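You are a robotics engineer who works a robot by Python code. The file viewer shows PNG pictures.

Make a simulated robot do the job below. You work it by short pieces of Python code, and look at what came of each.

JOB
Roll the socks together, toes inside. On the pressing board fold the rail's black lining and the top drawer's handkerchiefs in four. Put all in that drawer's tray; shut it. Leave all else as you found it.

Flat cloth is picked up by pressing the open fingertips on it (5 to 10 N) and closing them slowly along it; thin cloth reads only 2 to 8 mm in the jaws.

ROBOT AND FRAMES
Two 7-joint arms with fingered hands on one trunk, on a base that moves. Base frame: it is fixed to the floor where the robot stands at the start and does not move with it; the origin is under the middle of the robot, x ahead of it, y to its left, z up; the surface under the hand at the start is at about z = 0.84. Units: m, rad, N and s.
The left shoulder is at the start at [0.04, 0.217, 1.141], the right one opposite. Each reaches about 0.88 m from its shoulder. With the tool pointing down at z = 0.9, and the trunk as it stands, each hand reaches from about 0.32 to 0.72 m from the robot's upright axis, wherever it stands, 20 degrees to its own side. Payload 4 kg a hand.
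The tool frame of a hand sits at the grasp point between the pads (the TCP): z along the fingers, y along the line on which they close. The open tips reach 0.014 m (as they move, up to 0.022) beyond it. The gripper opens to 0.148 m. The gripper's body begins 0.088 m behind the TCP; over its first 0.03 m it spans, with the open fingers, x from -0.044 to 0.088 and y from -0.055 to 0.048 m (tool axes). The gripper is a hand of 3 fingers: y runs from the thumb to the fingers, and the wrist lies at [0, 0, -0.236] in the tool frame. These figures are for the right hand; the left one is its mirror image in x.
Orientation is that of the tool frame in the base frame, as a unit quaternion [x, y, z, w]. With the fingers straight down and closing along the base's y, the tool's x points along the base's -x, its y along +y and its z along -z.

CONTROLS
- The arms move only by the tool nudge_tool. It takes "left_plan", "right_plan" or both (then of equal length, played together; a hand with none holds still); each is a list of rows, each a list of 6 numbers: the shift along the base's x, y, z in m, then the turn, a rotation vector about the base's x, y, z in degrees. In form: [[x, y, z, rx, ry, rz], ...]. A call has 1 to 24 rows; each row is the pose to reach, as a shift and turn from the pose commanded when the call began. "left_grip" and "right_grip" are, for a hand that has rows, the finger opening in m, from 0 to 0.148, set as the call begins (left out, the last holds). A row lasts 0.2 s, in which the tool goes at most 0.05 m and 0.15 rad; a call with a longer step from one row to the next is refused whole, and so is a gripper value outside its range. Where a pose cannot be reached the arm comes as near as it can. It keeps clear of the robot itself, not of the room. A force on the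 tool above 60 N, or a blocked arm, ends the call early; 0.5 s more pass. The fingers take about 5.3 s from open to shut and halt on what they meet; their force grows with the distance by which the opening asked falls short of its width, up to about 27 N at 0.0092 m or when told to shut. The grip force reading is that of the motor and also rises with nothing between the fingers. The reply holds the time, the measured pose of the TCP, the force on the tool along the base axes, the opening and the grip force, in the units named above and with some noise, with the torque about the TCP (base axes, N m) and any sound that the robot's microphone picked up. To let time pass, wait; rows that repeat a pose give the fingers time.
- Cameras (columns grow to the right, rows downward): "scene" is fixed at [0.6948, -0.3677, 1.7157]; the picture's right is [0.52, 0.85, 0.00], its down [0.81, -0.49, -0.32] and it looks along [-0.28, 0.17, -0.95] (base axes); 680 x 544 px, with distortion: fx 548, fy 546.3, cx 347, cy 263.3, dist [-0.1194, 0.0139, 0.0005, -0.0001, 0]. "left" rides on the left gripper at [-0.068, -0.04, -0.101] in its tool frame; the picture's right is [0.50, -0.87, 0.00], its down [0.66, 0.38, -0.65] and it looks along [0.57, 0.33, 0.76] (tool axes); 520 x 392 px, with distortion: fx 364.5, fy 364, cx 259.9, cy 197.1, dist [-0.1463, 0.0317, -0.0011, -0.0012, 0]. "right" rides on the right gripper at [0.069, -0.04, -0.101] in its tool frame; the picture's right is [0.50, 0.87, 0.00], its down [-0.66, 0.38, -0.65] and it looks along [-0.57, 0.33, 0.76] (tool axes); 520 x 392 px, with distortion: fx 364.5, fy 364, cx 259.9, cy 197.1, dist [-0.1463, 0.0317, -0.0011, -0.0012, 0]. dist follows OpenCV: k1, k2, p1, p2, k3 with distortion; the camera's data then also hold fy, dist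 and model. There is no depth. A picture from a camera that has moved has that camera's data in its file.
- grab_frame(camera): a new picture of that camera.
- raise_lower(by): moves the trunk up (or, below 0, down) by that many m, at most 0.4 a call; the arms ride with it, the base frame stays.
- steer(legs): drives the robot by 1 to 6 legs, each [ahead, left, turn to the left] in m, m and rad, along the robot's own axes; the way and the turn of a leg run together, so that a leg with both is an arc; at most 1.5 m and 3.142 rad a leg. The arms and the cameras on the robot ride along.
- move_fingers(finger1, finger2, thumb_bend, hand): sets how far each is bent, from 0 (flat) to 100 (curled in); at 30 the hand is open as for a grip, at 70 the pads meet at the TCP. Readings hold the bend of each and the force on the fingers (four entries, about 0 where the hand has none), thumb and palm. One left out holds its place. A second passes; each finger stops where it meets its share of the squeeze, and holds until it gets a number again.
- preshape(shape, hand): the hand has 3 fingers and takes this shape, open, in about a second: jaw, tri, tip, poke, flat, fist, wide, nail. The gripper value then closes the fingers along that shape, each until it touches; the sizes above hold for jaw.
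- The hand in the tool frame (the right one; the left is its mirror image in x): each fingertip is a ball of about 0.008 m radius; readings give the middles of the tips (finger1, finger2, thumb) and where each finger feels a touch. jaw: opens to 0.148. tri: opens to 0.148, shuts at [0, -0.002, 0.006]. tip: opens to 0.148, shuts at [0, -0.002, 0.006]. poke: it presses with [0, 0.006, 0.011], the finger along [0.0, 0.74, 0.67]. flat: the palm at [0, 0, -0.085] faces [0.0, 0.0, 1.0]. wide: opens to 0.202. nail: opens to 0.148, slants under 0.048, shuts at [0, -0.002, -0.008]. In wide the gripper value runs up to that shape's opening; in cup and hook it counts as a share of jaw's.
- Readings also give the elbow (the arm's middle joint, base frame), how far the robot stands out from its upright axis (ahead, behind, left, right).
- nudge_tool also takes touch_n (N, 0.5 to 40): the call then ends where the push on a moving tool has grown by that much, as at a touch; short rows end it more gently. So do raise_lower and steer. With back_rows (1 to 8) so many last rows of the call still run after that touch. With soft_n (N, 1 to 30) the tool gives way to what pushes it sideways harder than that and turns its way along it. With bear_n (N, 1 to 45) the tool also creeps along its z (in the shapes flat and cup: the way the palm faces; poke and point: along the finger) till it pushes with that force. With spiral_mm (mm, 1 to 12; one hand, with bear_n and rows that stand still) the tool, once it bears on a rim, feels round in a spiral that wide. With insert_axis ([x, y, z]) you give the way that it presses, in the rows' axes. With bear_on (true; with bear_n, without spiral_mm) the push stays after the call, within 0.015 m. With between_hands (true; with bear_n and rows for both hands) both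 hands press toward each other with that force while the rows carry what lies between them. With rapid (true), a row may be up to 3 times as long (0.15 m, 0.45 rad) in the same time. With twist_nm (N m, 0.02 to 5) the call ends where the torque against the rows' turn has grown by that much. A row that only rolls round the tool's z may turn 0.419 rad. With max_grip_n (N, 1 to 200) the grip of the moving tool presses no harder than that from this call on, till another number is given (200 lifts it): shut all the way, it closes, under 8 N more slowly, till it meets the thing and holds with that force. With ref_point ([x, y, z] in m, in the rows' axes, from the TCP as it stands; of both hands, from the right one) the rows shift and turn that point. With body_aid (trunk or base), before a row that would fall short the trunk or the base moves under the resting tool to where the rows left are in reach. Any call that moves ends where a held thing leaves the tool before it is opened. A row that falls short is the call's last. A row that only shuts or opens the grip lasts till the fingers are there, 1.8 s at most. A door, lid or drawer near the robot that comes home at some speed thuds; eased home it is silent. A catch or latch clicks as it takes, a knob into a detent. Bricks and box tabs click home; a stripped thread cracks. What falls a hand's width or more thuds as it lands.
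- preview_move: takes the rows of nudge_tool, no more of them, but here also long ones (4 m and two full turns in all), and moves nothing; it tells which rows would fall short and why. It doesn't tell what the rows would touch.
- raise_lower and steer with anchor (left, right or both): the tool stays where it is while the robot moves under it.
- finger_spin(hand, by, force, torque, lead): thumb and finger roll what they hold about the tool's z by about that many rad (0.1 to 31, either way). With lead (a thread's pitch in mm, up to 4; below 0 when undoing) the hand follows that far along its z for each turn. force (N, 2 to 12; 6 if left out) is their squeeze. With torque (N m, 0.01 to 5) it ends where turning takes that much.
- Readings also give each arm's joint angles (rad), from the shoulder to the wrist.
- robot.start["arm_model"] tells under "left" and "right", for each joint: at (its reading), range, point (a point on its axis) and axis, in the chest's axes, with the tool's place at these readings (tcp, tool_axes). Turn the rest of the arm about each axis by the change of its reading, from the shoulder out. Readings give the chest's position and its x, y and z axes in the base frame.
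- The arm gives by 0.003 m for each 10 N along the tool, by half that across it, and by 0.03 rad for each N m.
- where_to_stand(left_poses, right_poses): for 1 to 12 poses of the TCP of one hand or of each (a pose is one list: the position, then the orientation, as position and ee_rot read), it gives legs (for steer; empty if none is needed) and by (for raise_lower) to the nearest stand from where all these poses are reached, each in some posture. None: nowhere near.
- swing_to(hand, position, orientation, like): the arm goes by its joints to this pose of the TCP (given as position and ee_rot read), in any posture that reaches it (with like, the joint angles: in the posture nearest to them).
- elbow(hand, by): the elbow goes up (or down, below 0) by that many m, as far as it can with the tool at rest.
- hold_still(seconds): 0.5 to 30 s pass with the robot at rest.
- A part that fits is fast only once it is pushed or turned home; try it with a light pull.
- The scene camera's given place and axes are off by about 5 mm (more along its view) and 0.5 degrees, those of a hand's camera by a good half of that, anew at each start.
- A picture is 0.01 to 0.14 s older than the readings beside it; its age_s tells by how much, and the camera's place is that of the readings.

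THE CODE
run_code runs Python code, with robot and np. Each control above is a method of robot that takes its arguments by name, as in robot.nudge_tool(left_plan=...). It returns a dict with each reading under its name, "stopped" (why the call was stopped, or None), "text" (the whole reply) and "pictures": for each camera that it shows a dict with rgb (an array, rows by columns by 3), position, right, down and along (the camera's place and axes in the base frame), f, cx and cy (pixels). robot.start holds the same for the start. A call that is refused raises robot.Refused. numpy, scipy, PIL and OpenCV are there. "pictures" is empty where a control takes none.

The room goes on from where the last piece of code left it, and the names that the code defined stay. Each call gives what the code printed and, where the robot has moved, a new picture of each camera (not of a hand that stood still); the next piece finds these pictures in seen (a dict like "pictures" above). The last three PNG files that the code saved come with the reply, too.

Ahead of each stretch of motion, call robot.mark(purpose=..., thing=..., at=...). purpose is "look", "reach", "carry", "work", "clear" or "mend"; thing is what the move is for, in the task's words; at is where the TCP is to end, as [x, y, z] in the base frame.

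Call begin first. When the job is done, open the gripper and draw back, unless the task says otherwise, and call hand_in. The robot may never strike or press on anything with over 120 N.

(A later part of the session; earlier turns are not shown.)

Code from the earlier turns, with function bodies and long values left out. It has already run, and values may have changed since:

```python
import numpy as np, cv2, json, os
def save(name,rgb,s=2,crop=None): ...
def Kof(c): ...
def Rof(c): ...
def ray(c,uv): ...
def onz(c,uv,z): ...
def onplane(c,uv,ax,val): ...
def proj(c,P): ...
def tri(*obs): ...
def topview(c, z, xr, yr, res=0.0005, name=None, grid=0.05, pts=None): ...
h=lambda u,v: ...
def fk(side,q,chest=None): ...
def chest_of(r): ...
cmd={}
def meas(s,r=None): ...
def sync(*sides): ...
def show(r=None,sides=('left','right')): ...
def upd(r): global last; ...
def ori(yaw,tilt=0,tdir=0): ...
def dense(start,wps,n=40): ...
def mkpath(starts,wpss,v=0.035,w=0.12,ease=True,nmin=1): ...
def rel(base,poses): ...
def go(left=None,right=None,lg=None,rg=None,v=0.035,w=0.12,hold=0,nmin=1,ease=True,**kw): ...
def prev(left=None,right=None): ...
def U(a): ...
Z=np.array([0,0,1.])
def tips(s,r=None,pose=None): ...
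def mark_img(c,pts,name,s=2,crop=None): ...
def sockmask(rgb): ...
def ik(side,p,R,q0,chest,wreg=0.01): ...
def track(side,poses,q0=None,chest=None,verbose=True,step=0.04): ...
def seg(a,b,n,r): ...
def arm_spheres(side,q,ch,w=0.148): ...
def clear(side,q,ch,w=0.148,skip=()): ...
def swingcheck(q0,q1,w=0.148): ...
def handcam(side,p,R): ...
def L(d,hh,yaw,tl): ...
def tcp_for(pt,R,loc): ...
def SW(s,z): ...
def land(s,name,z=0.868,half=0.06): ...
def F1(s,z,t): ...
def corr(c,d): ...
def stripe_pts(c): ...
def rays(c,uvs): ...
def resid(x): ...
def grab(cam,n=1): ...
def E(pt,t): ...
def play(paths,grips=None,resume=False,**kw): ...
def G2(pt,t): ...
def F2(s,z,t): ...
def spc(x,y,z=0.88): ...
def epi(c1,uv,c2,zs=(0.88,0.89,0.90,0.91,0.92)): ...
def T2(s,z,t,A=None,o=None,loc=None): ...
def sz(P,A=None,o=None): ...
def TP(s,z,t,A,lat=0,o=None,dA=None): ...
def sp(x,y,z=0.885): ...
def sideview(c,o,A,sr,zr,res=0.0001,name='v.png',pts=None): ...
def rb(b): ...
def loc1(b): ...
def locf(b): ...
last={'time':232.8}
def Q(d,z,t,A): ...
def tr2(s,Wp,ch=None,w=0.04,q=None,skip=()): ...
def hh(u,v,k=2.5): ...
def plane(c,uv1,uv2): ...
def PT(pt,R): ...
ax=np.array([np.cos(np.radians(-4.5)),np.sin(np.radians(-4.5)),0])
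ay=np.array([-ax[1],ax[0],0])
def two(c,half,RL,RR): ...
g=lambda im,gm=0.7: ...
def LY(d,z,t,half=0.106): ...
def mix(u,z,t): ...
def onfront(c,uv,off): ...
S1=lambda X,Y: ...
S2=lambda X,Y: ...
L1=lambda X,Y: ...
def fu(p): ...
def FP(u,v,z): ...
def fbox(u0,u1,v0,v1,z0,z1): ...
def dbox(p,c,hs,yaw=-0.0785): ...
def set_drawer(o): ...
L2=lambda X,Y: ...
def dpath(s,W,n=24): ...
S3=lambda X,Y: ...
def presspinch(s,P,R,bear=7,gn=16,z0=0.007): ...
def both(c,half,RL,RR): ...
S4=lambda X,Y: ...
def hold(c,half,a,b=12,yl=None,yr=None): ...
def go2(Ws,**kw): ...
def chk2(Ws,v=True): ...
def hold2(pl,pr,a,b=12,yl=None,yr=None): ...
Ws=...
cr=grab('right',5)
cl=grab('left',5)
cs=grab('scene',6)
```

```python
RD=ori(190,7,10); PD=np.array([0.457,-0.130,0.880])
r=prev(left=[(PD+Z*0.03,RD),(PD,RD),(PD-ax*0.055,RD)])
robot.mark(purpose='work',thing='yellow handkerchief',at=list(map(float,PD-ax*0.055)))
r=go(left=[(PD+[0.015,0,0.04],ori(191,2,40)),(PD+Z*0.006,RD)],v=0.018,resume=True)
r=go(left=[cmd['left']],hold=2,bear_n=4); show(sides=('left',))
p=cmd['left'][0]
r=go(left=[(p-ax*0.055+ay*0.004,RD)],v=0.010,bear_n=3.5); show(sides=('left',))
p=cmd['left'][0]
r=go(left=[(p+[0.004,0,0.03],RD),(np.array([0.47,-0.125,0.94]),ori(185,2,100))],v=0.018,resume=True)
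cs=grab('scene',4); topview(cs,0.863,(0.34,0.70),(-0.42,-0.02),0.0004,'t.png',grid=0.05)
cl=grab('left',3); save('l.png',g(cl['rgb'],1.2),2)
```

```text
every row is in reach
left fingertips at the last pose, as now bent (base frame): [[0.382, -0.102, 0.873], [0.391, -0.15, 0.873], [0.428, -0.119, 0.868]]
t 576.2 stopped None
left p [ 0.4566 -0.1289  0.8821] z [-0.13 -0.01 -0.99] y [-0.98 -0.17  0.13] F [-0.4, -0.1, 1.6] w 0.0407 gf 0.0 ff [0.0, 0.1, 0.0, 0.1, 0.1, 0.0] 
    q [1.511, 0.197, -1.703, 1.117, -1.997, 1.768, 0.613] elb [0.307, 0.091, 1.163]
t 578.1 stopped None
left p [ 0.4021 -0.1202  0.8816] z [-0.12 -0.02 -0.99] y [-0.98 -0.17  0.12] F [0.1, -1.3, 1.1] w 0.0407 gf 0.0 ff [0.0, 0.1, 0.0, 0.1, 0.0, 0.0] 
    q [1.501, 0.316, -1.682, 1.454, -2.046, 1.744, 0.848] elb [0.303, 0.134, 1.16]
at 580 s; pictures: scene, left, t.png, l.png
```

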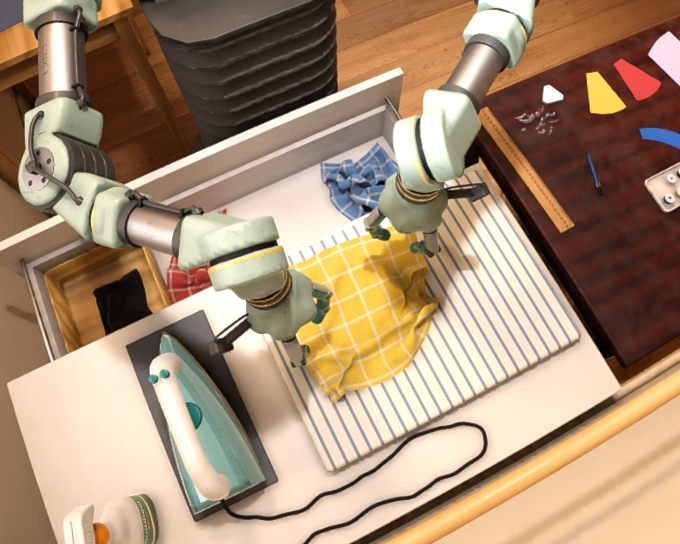

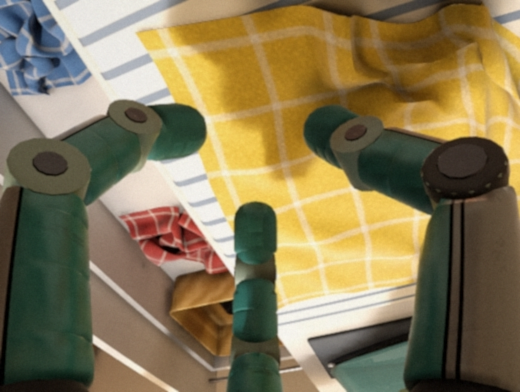

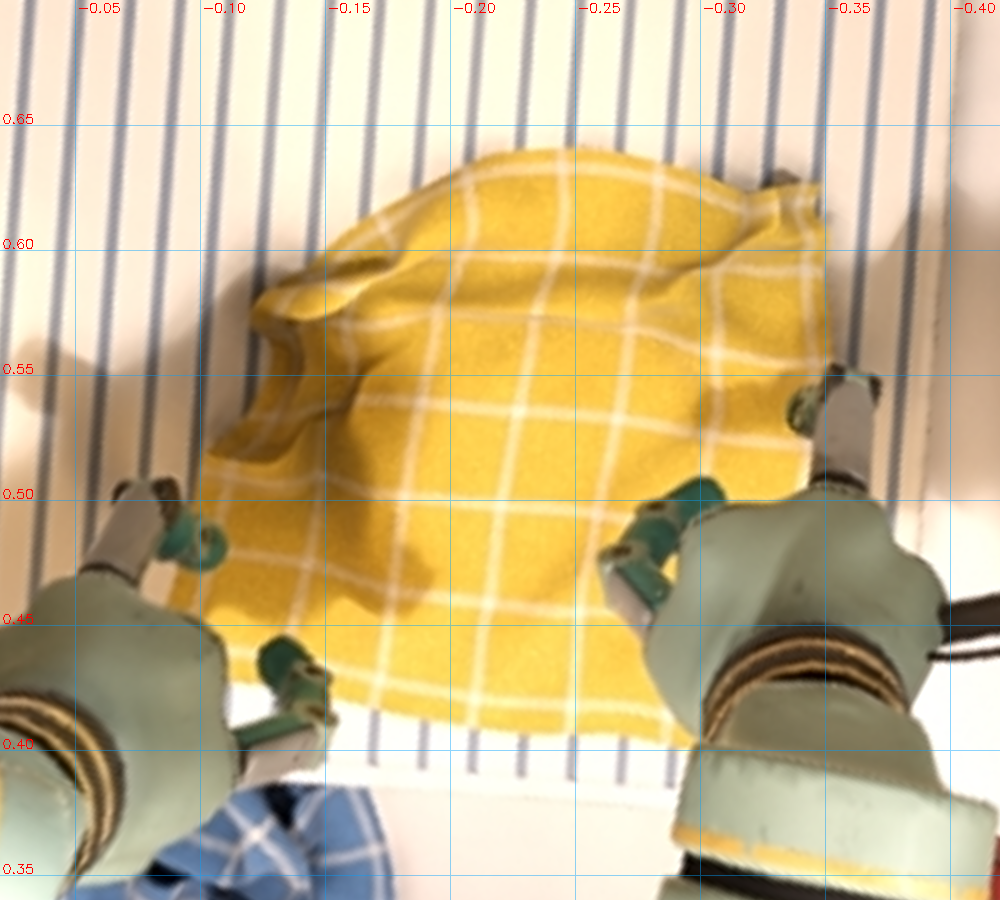

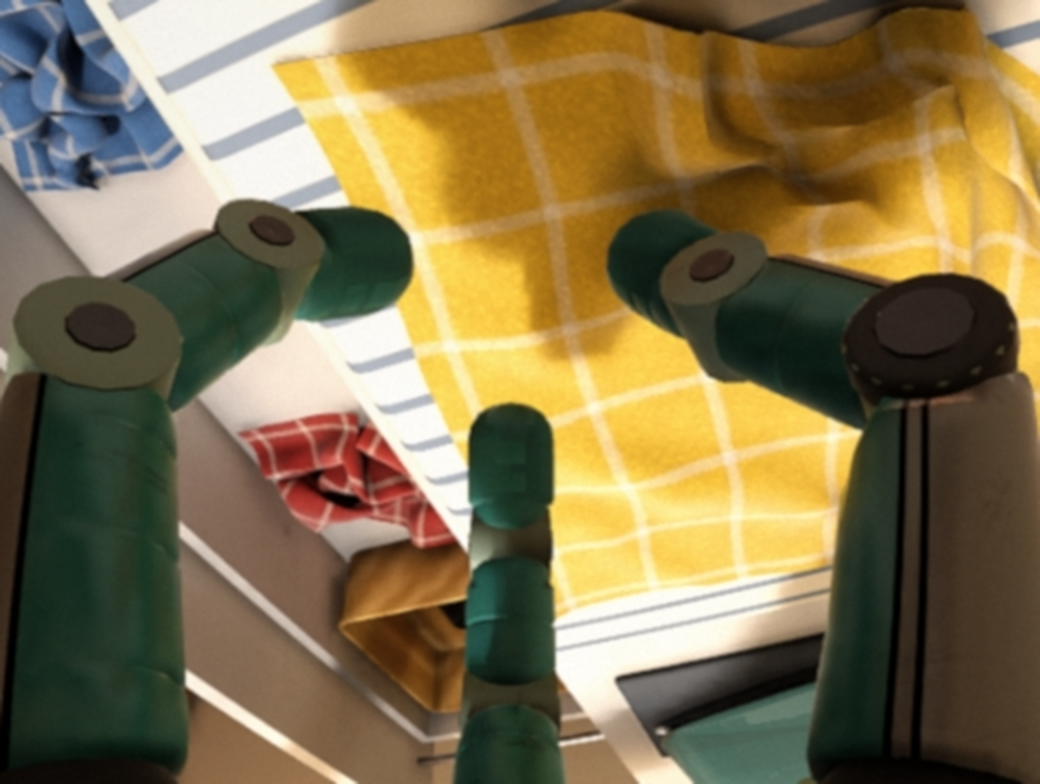

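```python
def press(s,bear=7,need=None,n=3):
    for i in range(n):
        r=go(**{s:[cmd[s]]},hold=2,bear_n=bear)
        if r[s+'_ft_force'][2]>(need or bear-2.5): break
    return r
robot.mark(purpose='mend',thing='yellow handkerchief',at=list(map(float,PD-ax*0.055)))
r=go(left=[(PD+[0.004,0,0.025],ori(189,5,15)),(PD+Z*0.002,RD)],v=0.018,resume=True)
r=press('left',7); show(sides=('left',))
p=cmd['left'][0]
r=go(left=[(p-ax*0.055+ay*0.004,RD)],v=0.010,bear_n=6); show(sides=('left',))
p=cmd['left'][0]
r=go(left=[(p+[0.004,0,0.03],RD),(np.array([0.46,-0.12,0.935]),ori(185,2,100))],v=0.018,resume=True)
cs=grab('scene',4); topview(cs,0.863,(0.34,0.70),(-0.42,-0.02),0.0004,'t.png',grid=0.05)
cl=grab('left',3); save('l.png',g(cl['rgb'],1.2),2)
```

```text
t 582.4 stopped None
left p [ 0.4574 -0.1303  0.8798] z [-0.12 -0.03 -0.99] y [-0.98 -0.17  0.12] F [1.4, -0.3, 7.3] w 0.041 gf 0.0 ff [0.1, 0.1, 0.0, 0.0, 0.1, 0.0] 
    q [1.508, 0.204, -1.705, 1.127, -1.99, 1.74, 0.634] elb [0.307, 0.093, 1.162]
t 584.3 stopped None
left p [ 0.4029 -0.122   0.8809] z [-0.12 -0.02 -0.99] y [-0.98 -0.17  0.12] F [1.7, -1.0, 4.1] w 0.0389 gf 0.1 ff [0.0, 0.0, 0.0, 0.1, 0.1, 0.0] 
    q [1.506, 0.309, -1.695, 1.445, -2.033, 1.733, 0.852] elb [0.303, 0.131, 1.161]
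at 586 s; pictures: scene, left, t.png, l.png
```

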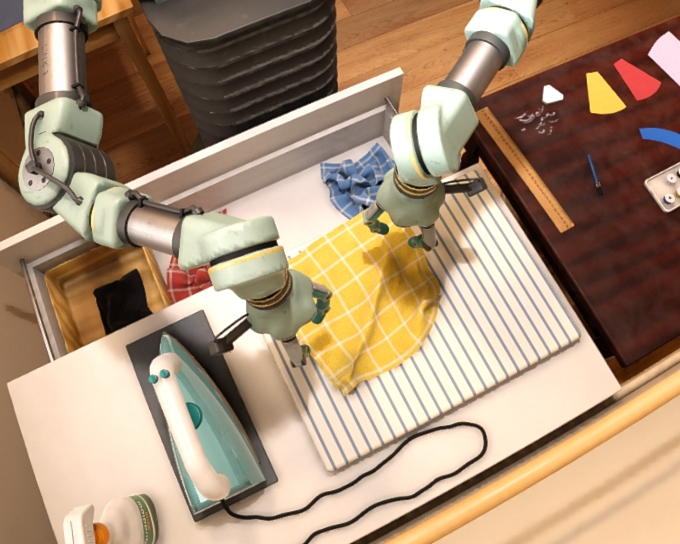

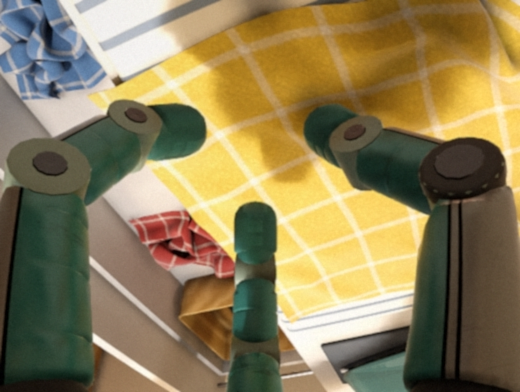

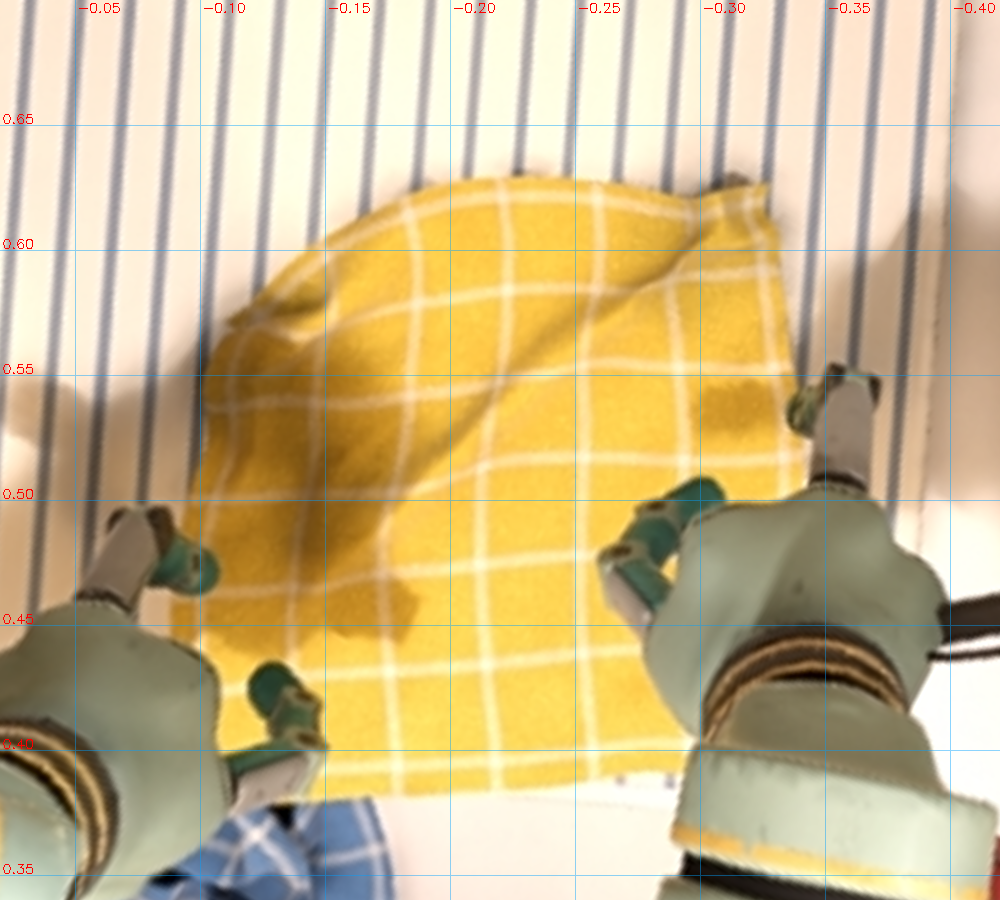

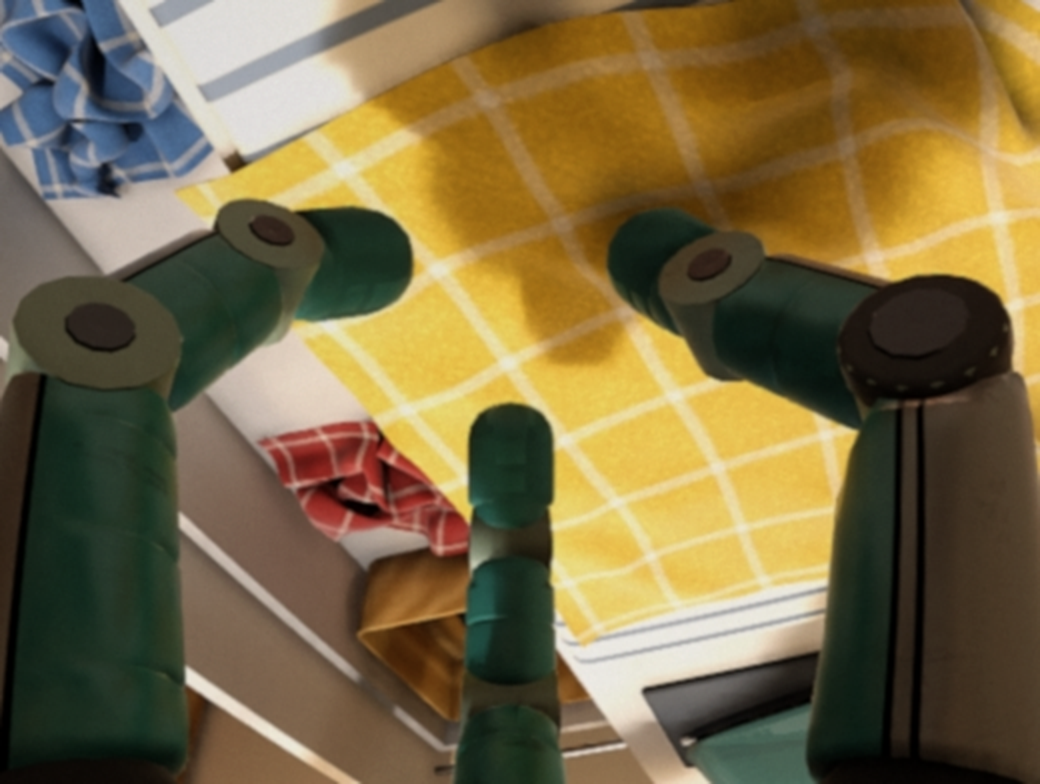

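```python
def preset(s,f,t):
    for i in range(3):
        upd(robot.move_fingers(finger1=f,finger2=f,thumb_bend=t,hand=s)); b=last[s+'_bend']
        if abs(b[0]-f)<=2 and abs(b[2]-t)<=3: break
    print(s,b,last[s+'_fingertips'])
ML=np.array([0.4985,-0.121,0.875]); MR=np.array([0.5145,-0.318,0.875]); hd=4.5
RL=ori(180+hd,0.5,hd); RR=ori(-180+hd,0.5,hd)
PL=ML-U(hd)*0.018; PR=MR-U(hd)*0.018
r=prev(left=[(PL+Z*0.03,RL),(PL,RL)],right=[(PR+Z*0.03,RR),(PR,RR)])
if 'every row' in r['text']:
    robot.mark(purpose='reach',thing='yellow handkerchief',at=list(map(float,PL)))
    r=go(left=[(PL+Z*0.028,RL)],right=[(PR+Z*0.028,RR)],v=0.018)
    preset('left',66,51); preset('right',66,51)
    cl=land('left','tl.png',z=0.864,half=0.06); cr=land('right','tr.png',z=0.864,half=0.06)
```

```text
every row is in reach
left fingertips at the last pose, as now bent (base frame): [[0.463, -0.098, 0.868], [0.467, -0.147, 0.868], [0.507, -0.12, 0.868]]
right fingertips at the last pose, as now bent (base frame): [[0.484, -0.346, 0.866], [0.48, -0.298, 0.867], [0.524, -0.319, 0.866]]
left [66.0, 66.0, 52.0] [[-0.0143, 0.0078, 0.0057], [0.0135, 0.0074, 0.0057], [-0.0003, -0.0425, 0.0062]]
right [66.0, 66.0, 51.0] [[0.0145, 0.0081, 0.005], [-0.0131, 0.0082, 0.0057], [0.0011, -0.0426, 0.0053]]
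at 590 s; pictures: scene, right, left, tl.png, tr.png
```

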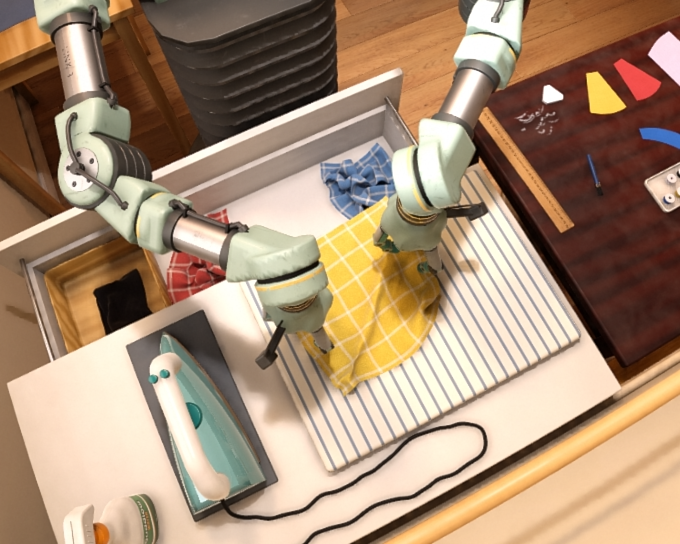

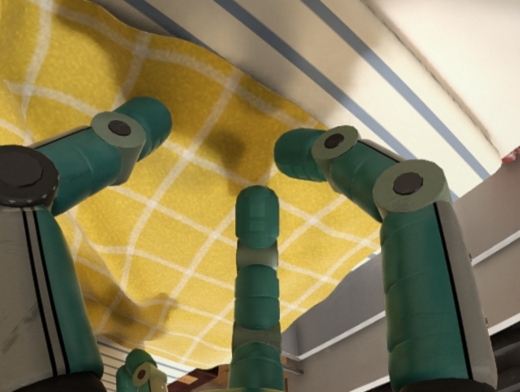

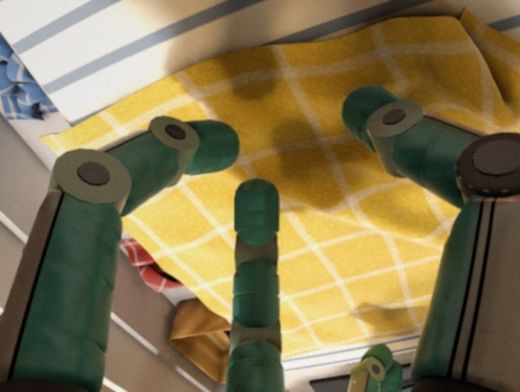

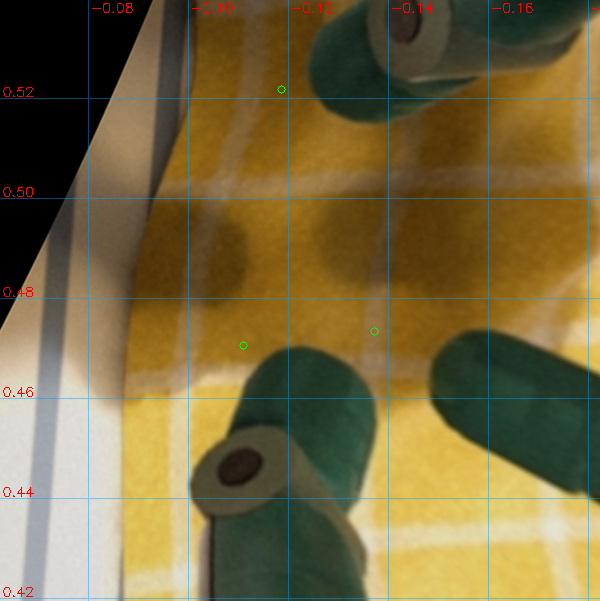

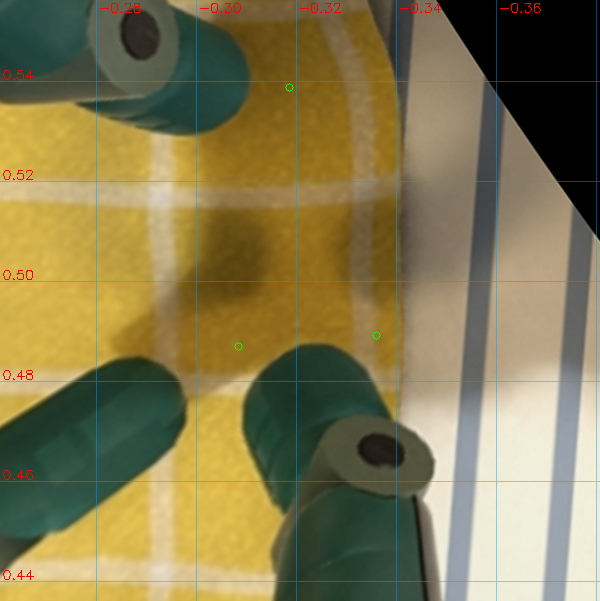

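```python
def press2(bear=8):
    for i in range(3):
        r=go(left=[cmd['left']],right=[cmd['right']],hold=2,bear_n=bear)
        if min(r['left_ft_force'][2],r['right_ft_force'][2])>bear-2.5: break
    print('pressed',r['left_position'],r['left_ft_force'],r['right_position'],r['right_ft_force']); return r
PL=PL+[0.002,0.001,0]; PR=PR+[0,0.002,0]
RL=ori(180+hd,1.0,hd); RR=ori(-180+hd,1.0,hd)
r=go(left=[(PL+Z*0.005,RL)],right=[(PR+Z*0.007,RR)],v=0.012,resume=True)
press2(8); print(tips('left').round(4),tips('right').round(4))
r=go(left=[cmd['left']],right=[cmd['right']],lg=0,rg=0,hold=3,bear_n=8,max_grip_n=14); show()
c0=grab('left',2); save('l0.png',g(c0['rgb'],1.1),2)
c0=grab('right',2); save('r0.png',g(c0['rgb'],1.1),2)
robot.mark(purpose='work',thing='yellow handkerchief',at=[0.55,-0.12,1.01])
pl,pr_=cmd['left'][0],cmd['right'][0]
r=go(left=[(pl+[0.002,0.001,0.03],RL)],right=[(pr_+[0.002,-0.001,0.032],RR)],v=0.01,resume=True); show()
cs=grab('scene',3); save('s.png',g(cs['rgb'],1.0),3,crop=(220,150,520,420))
```

```text
pressed [0.4821, -0.121, 0.8774] [-0.9, 0.2, 7.7] [0.4958, -0.3193, 0.877] [-0.7, -1.7, 8.6]
[[ 0.4732 -0.1096  0.8719]
 [ 0.4749 -0.1353  0.8714]
 [ 0.5244 -0.1176  0.8707]] [[ 0.4895 -0.3325  0.8717]
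 [ 0.4865 -0.3069  0.8714]
 [ 0.54   -0.3154  0.8706]]
t 594.7 stopped None
left p [ 0.4818 -0.1212  0.875 ] z [-0.02  0.   -1.  ] y [-1.   -0.07  0.02] F [0.4, -1.3, 8.1] w 0.0155 gf 13.9 ff [0.0, 0.1, 0.0, 0.0, 0.0, 0.0] 
    q [1.518, 0.197, -1.744, 1.107, -2.028, 1.67, 0.559] elb [0.307, 0.091, 1.164]
right p [ 0.4957 -0.3188  0.8745] z [-0.01  0.   -1.  ] y [-1.   -0.08  0.01] F [-1.0, -0.3, 8.0] w 0.0173 gf 14.1 ff [0.0, 0.0, 0.1, 0.1, 0.0, 0.1] 
    q [1.272, 0.26, -1.159, 1.011, 1.866, -2.086, -1.925] elb [0.248, -0.449, 1.094]
t 596.4 stopped None
left p [ 0.4833 -0.1202  0.9005] z [-0.03 -0.   -1.  ] y [-1.   -0.08  0.03] F [-0.2, -0.4, 0.4] w 0.0144 gf 13.9 ff [0.0, 0.0, 0.0, 0.0, 0.0, 0.0] 
    q [1.564, 0.211, -1.737, 1.129, -2.007, 1.709, 0.552] elb [0.308, 0.096, 1.181]
right p [ 0.4979 -0.3199  0.902 ] z [-0.02 -0.01 -1.  ] y [-1.   -0.08  0.02] F [-0.5, -1.4, 0.5] w 0.013 gf 14.1 ff [0.1, 0.1, 0.0, 0.0, 0.2, 0.0] 
    q [1.323, 0.264, -1.169, 1.018, 1.943, -2.155, -1.871] elb [0.252, -0.45, 1.112]
at 598 s; pictures: scene, right, left, l0.png, r0.png, s.png
```

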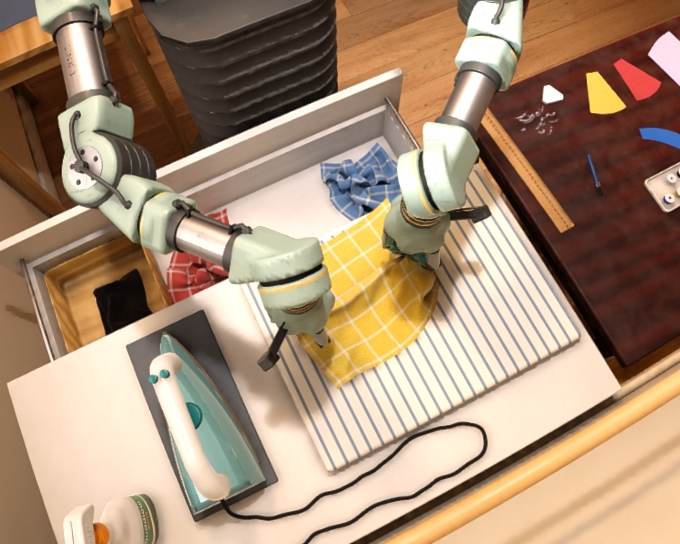

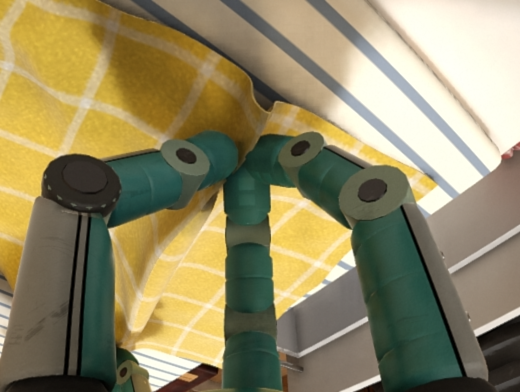

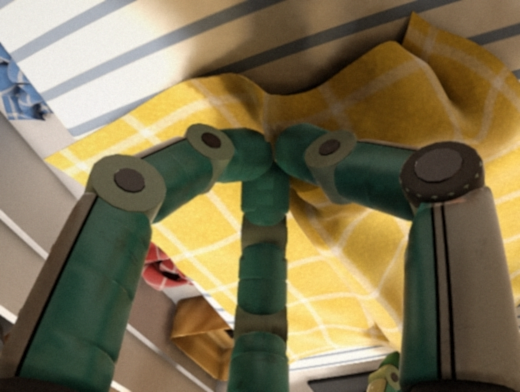

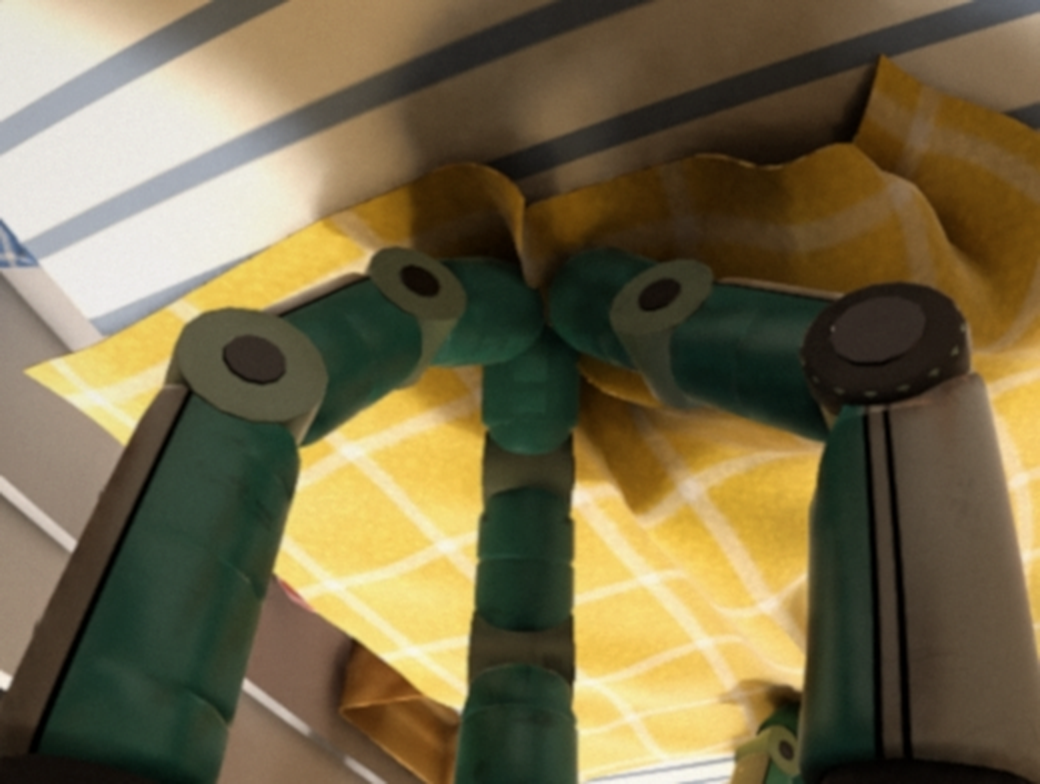

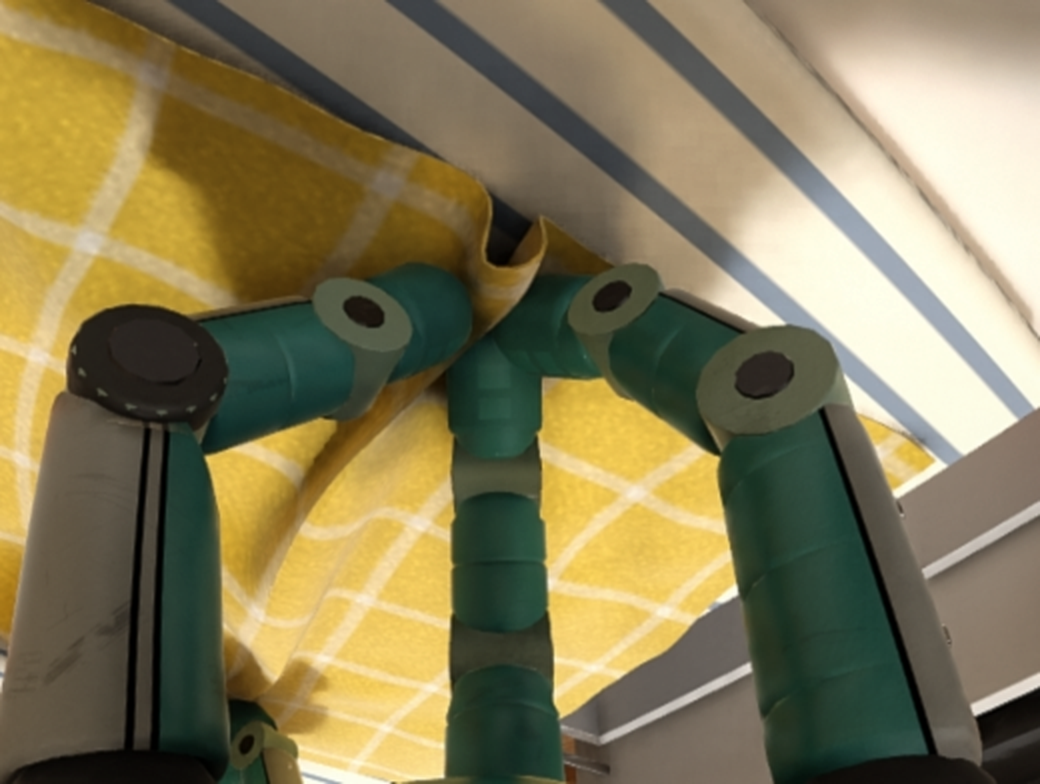

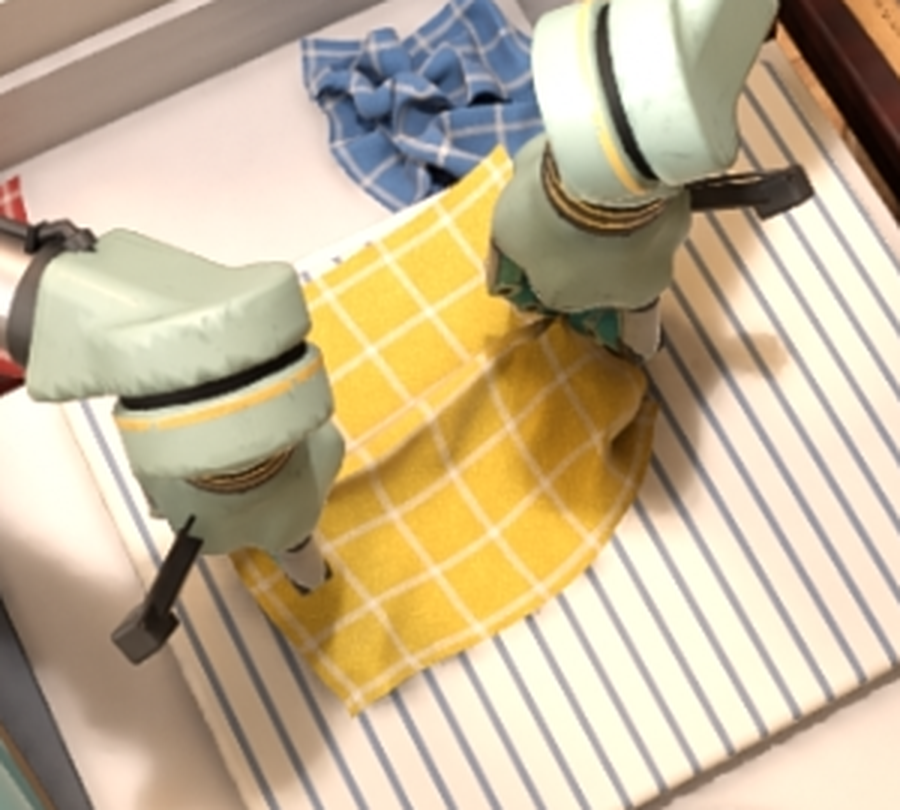

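```python
print(last['left_fingertips'],last['right_fingertips'])
def mid2(u,z,a,v=-0.312,half=0.1005,b=0):
    t=np.hypot(a,b); d=np.degrees(np.arctan2(b,-a))
    return (FP(u,v+half,z),ori(175.5,t,d-4.5)),(FP(u,v-half,z),ori(-184.5,t,-d-4.5))
Ws=[((np.array([0.505,-0.120,0.955]),ori(181,5,175)),(np.array([0.509,-0.3205,0.955]),ori(-179,5,175))),mid2(0.15,1.005,12),mid2(0.185,1.018,16)]
Wl=[mid2(0.185,0.995,16),mid2(0.155,0.972,14),mid2(0.115,0.945,12),mid2(0.075,0.91,9),mid2(0.048,0.882,5)]
if chk2(Ws+Wl,False):
    r=go2(Ws,v=0.016); show()
    cs=grab('scene',3); save('s.png',g(cs['rgb'],1.0),3,crop=(220,150,560,450))
    cl=grab('left',3); save('l.png',g(cl['rgb'],1.0),2); cr=grab('right',3); save('r.png',g(cr['rgb'],1.0),2)
```

```text
[[-0.005, -0.0007, 0.0036], [0.0045, -0.002, 0.0039], [-0.0003, -0.0171, 0.0024]] [[0.0071, 0.0, 0.0048], [-0.0027, -0.0028, 0.0047], [-0.0001, -0.0171, 0.003]]
every row is in reach
left fingertips at the last pose, as now bent (base frame): [[0.434, -0.11, 0.874], [0.434, -0.12, 0.874], [0.449, -0.116, 0.876]]
right fingertips at the last pose, as now bent (base frame): [[0.418, -0.322, 0.873], [0.421, -0.312, 0.873], [0.435, -0.316, 0.875]]
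t 603.8 stopped None
left p [ 0.5701 -0.1252  1.0137] z [ 0.28 -0.02 -0.96] y [-0.96  0.07 -0.28] F [0.3, -0.6, -0.2] w 0.0144 gf 13.8 ff [0.0, 0.1, 0.1, 0.0, 0.0, 0.1] 
    q [1.738, 0.171, -1.73, 1.011, -2.063, 1.625, 0.372] elb [0.304, 0.081, 1.244]
right p [ 0.5542 -0.3257  1.0142] z [ 0.27 -0.03 -0.96] y [-0.96  0.07 -0.27] F [-0.2, -0.8, 1.2] w 0.0104 gf 14.1 ff [0.1, 0.0, 0.0, 0.1, 0.0, 0.0] 
    q [1.471, 0.29, -1.127, 1.108, 1.798, -2.079, -1.731] elb [0.257, -0.461, 1.165]
at 608 s; pictures: scene, right, left, s.png, l.png, r.png
```

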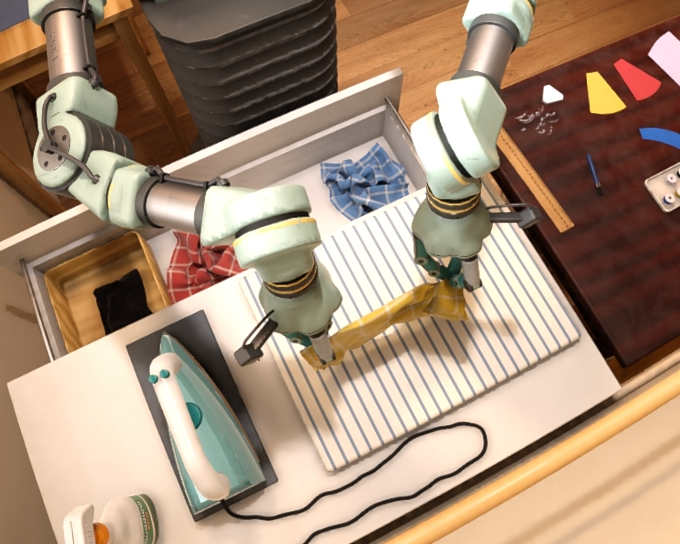

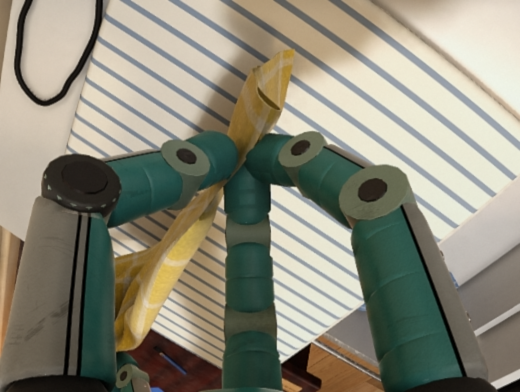

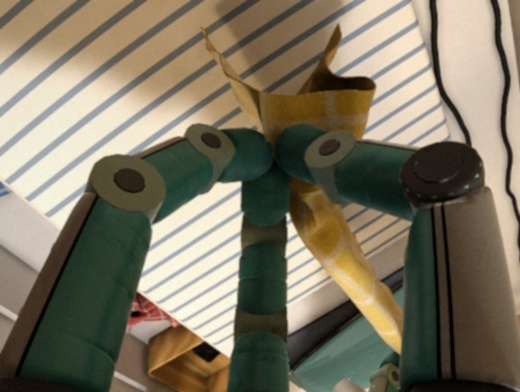

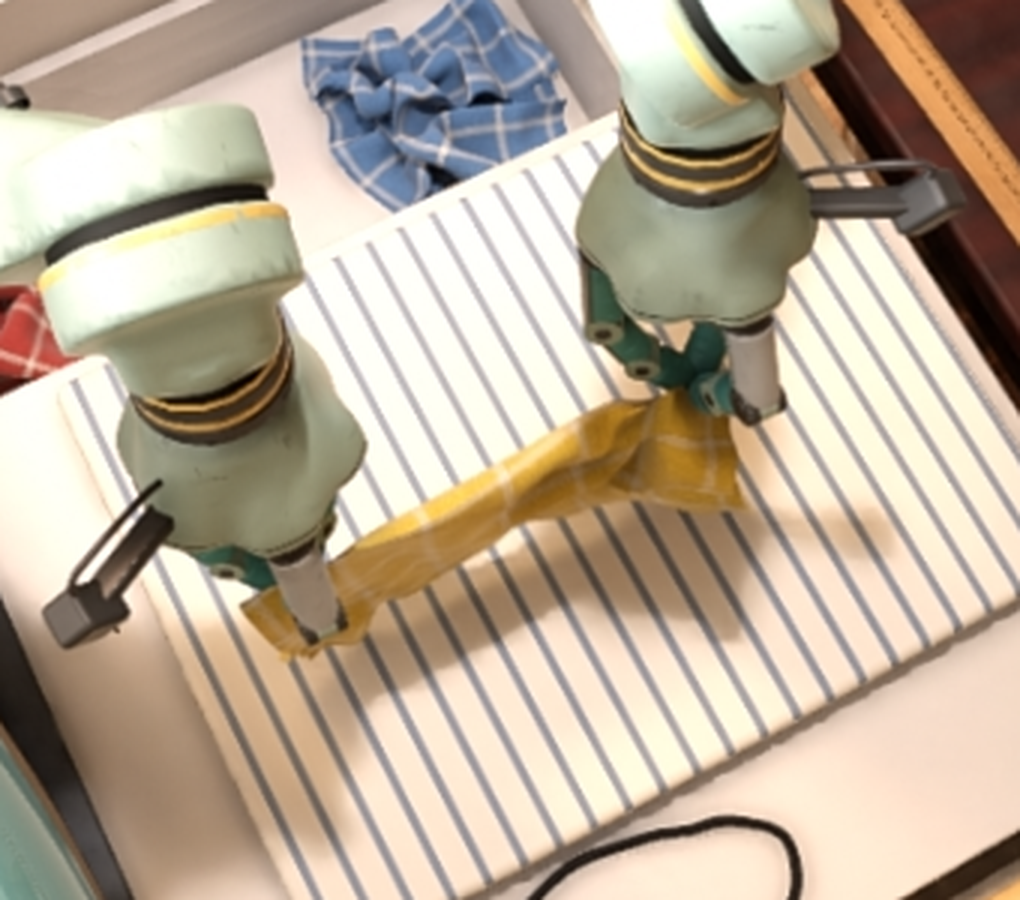

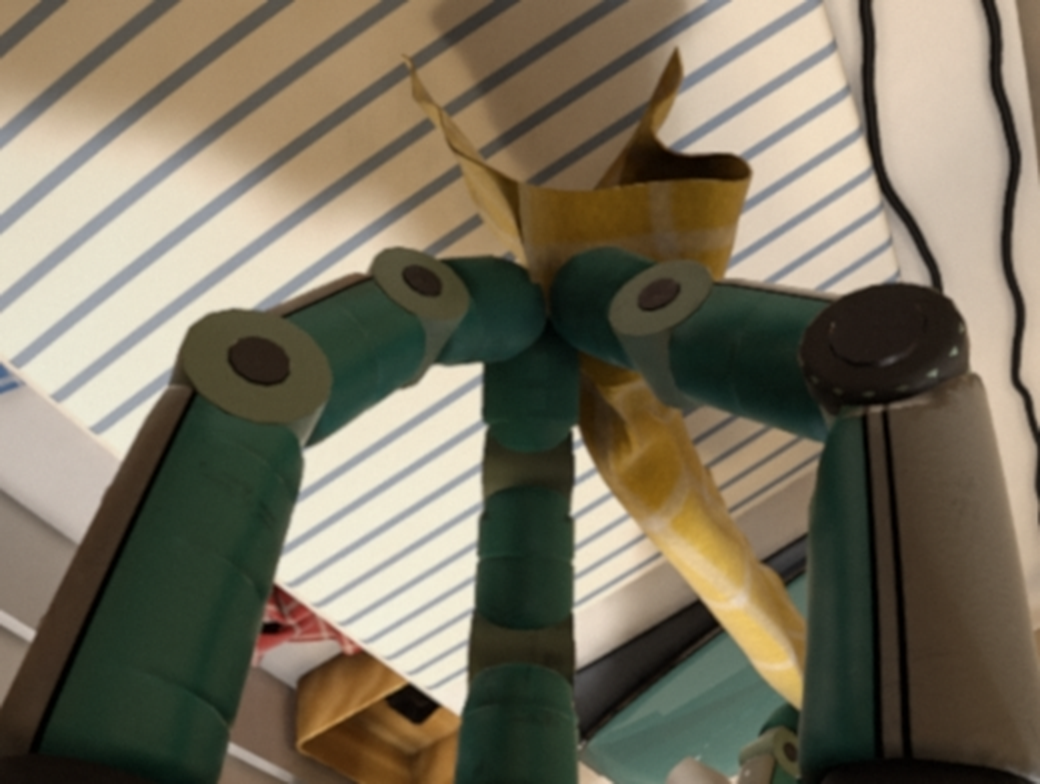

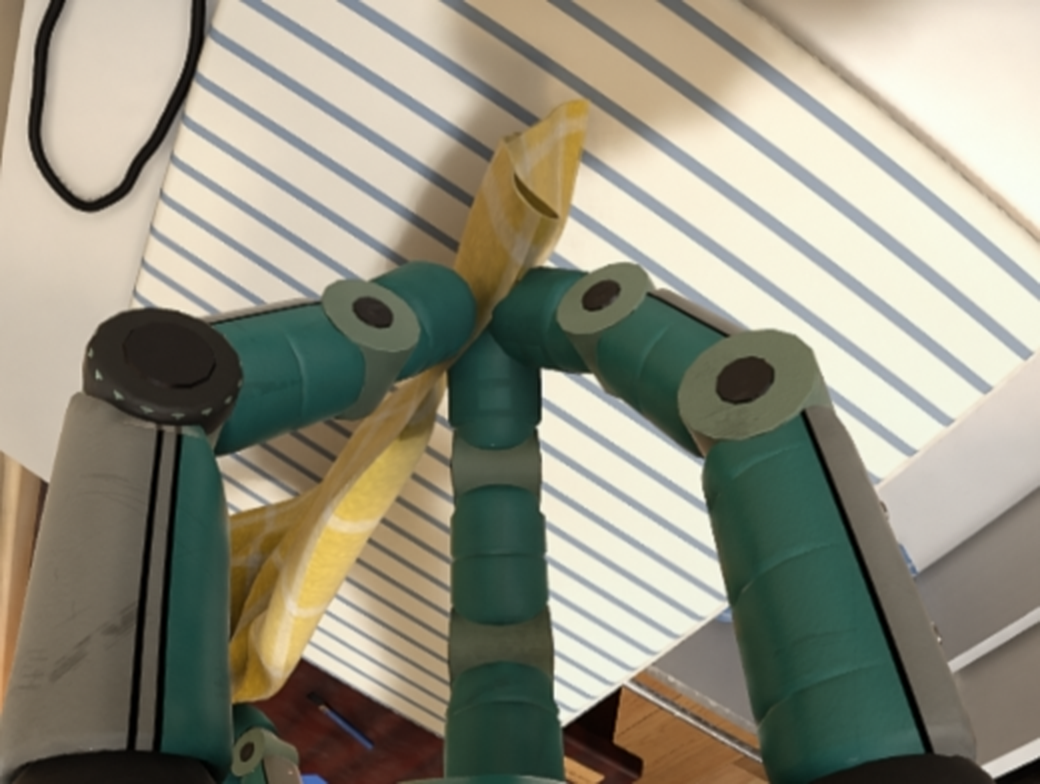

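```python
Wl=[mid2(0.192,0.990,16),mid2(0.165,0.977,15),mid2(0.13,0.962,13),mid2(0.095,0.938,10)]
r=go2(Wl,v=0.011); show()
cs=grab('scene',3); save('s.png',g(cs['rgb'],1.0),3,crop=(220,150,560,450))
cl=grab('left',3); save('l.png',g(cl['rgb'],1.0),2); cr=grab('right',3); save('r.png',g(cr['rgb'],1.0),2)
```

```text
t 614.2 stopped None
left p [ 0.4799 -0.1183  0.9341] z [ 0.17 -0.01 -0.99] y [-0.98  0.07 -0.17] F [1.5, -1.0, 0.8] w 0.0144 gf 14.4 ff [0.0, 0.1, 0.1, 0.0, 0.0, 0.1] 
    q [1.642, 0.304, -1.752, 1.428, -2.122, 1.609, 0.668] elb [0.304, 0.13, 1.208]
right p [ 0.4645 -0.3184  0.9339] z [ 0.17 -0.01 -0.99] y [-0.98  0.08 -0.17] F [0.7, -1.5, 1.0] w 0.0104 gf 14.5 ff [0.0, 0.0, 0.0, 0.0, 0.1, 0.0] 
    q [1.33, 0.447, -1.227, 1.508, 1.895, -2.087, -1.461] elb [0.229, -0.513, 1.117]
at 615 s; pictures: scene, right, left, s.png, l.png, r.png
```

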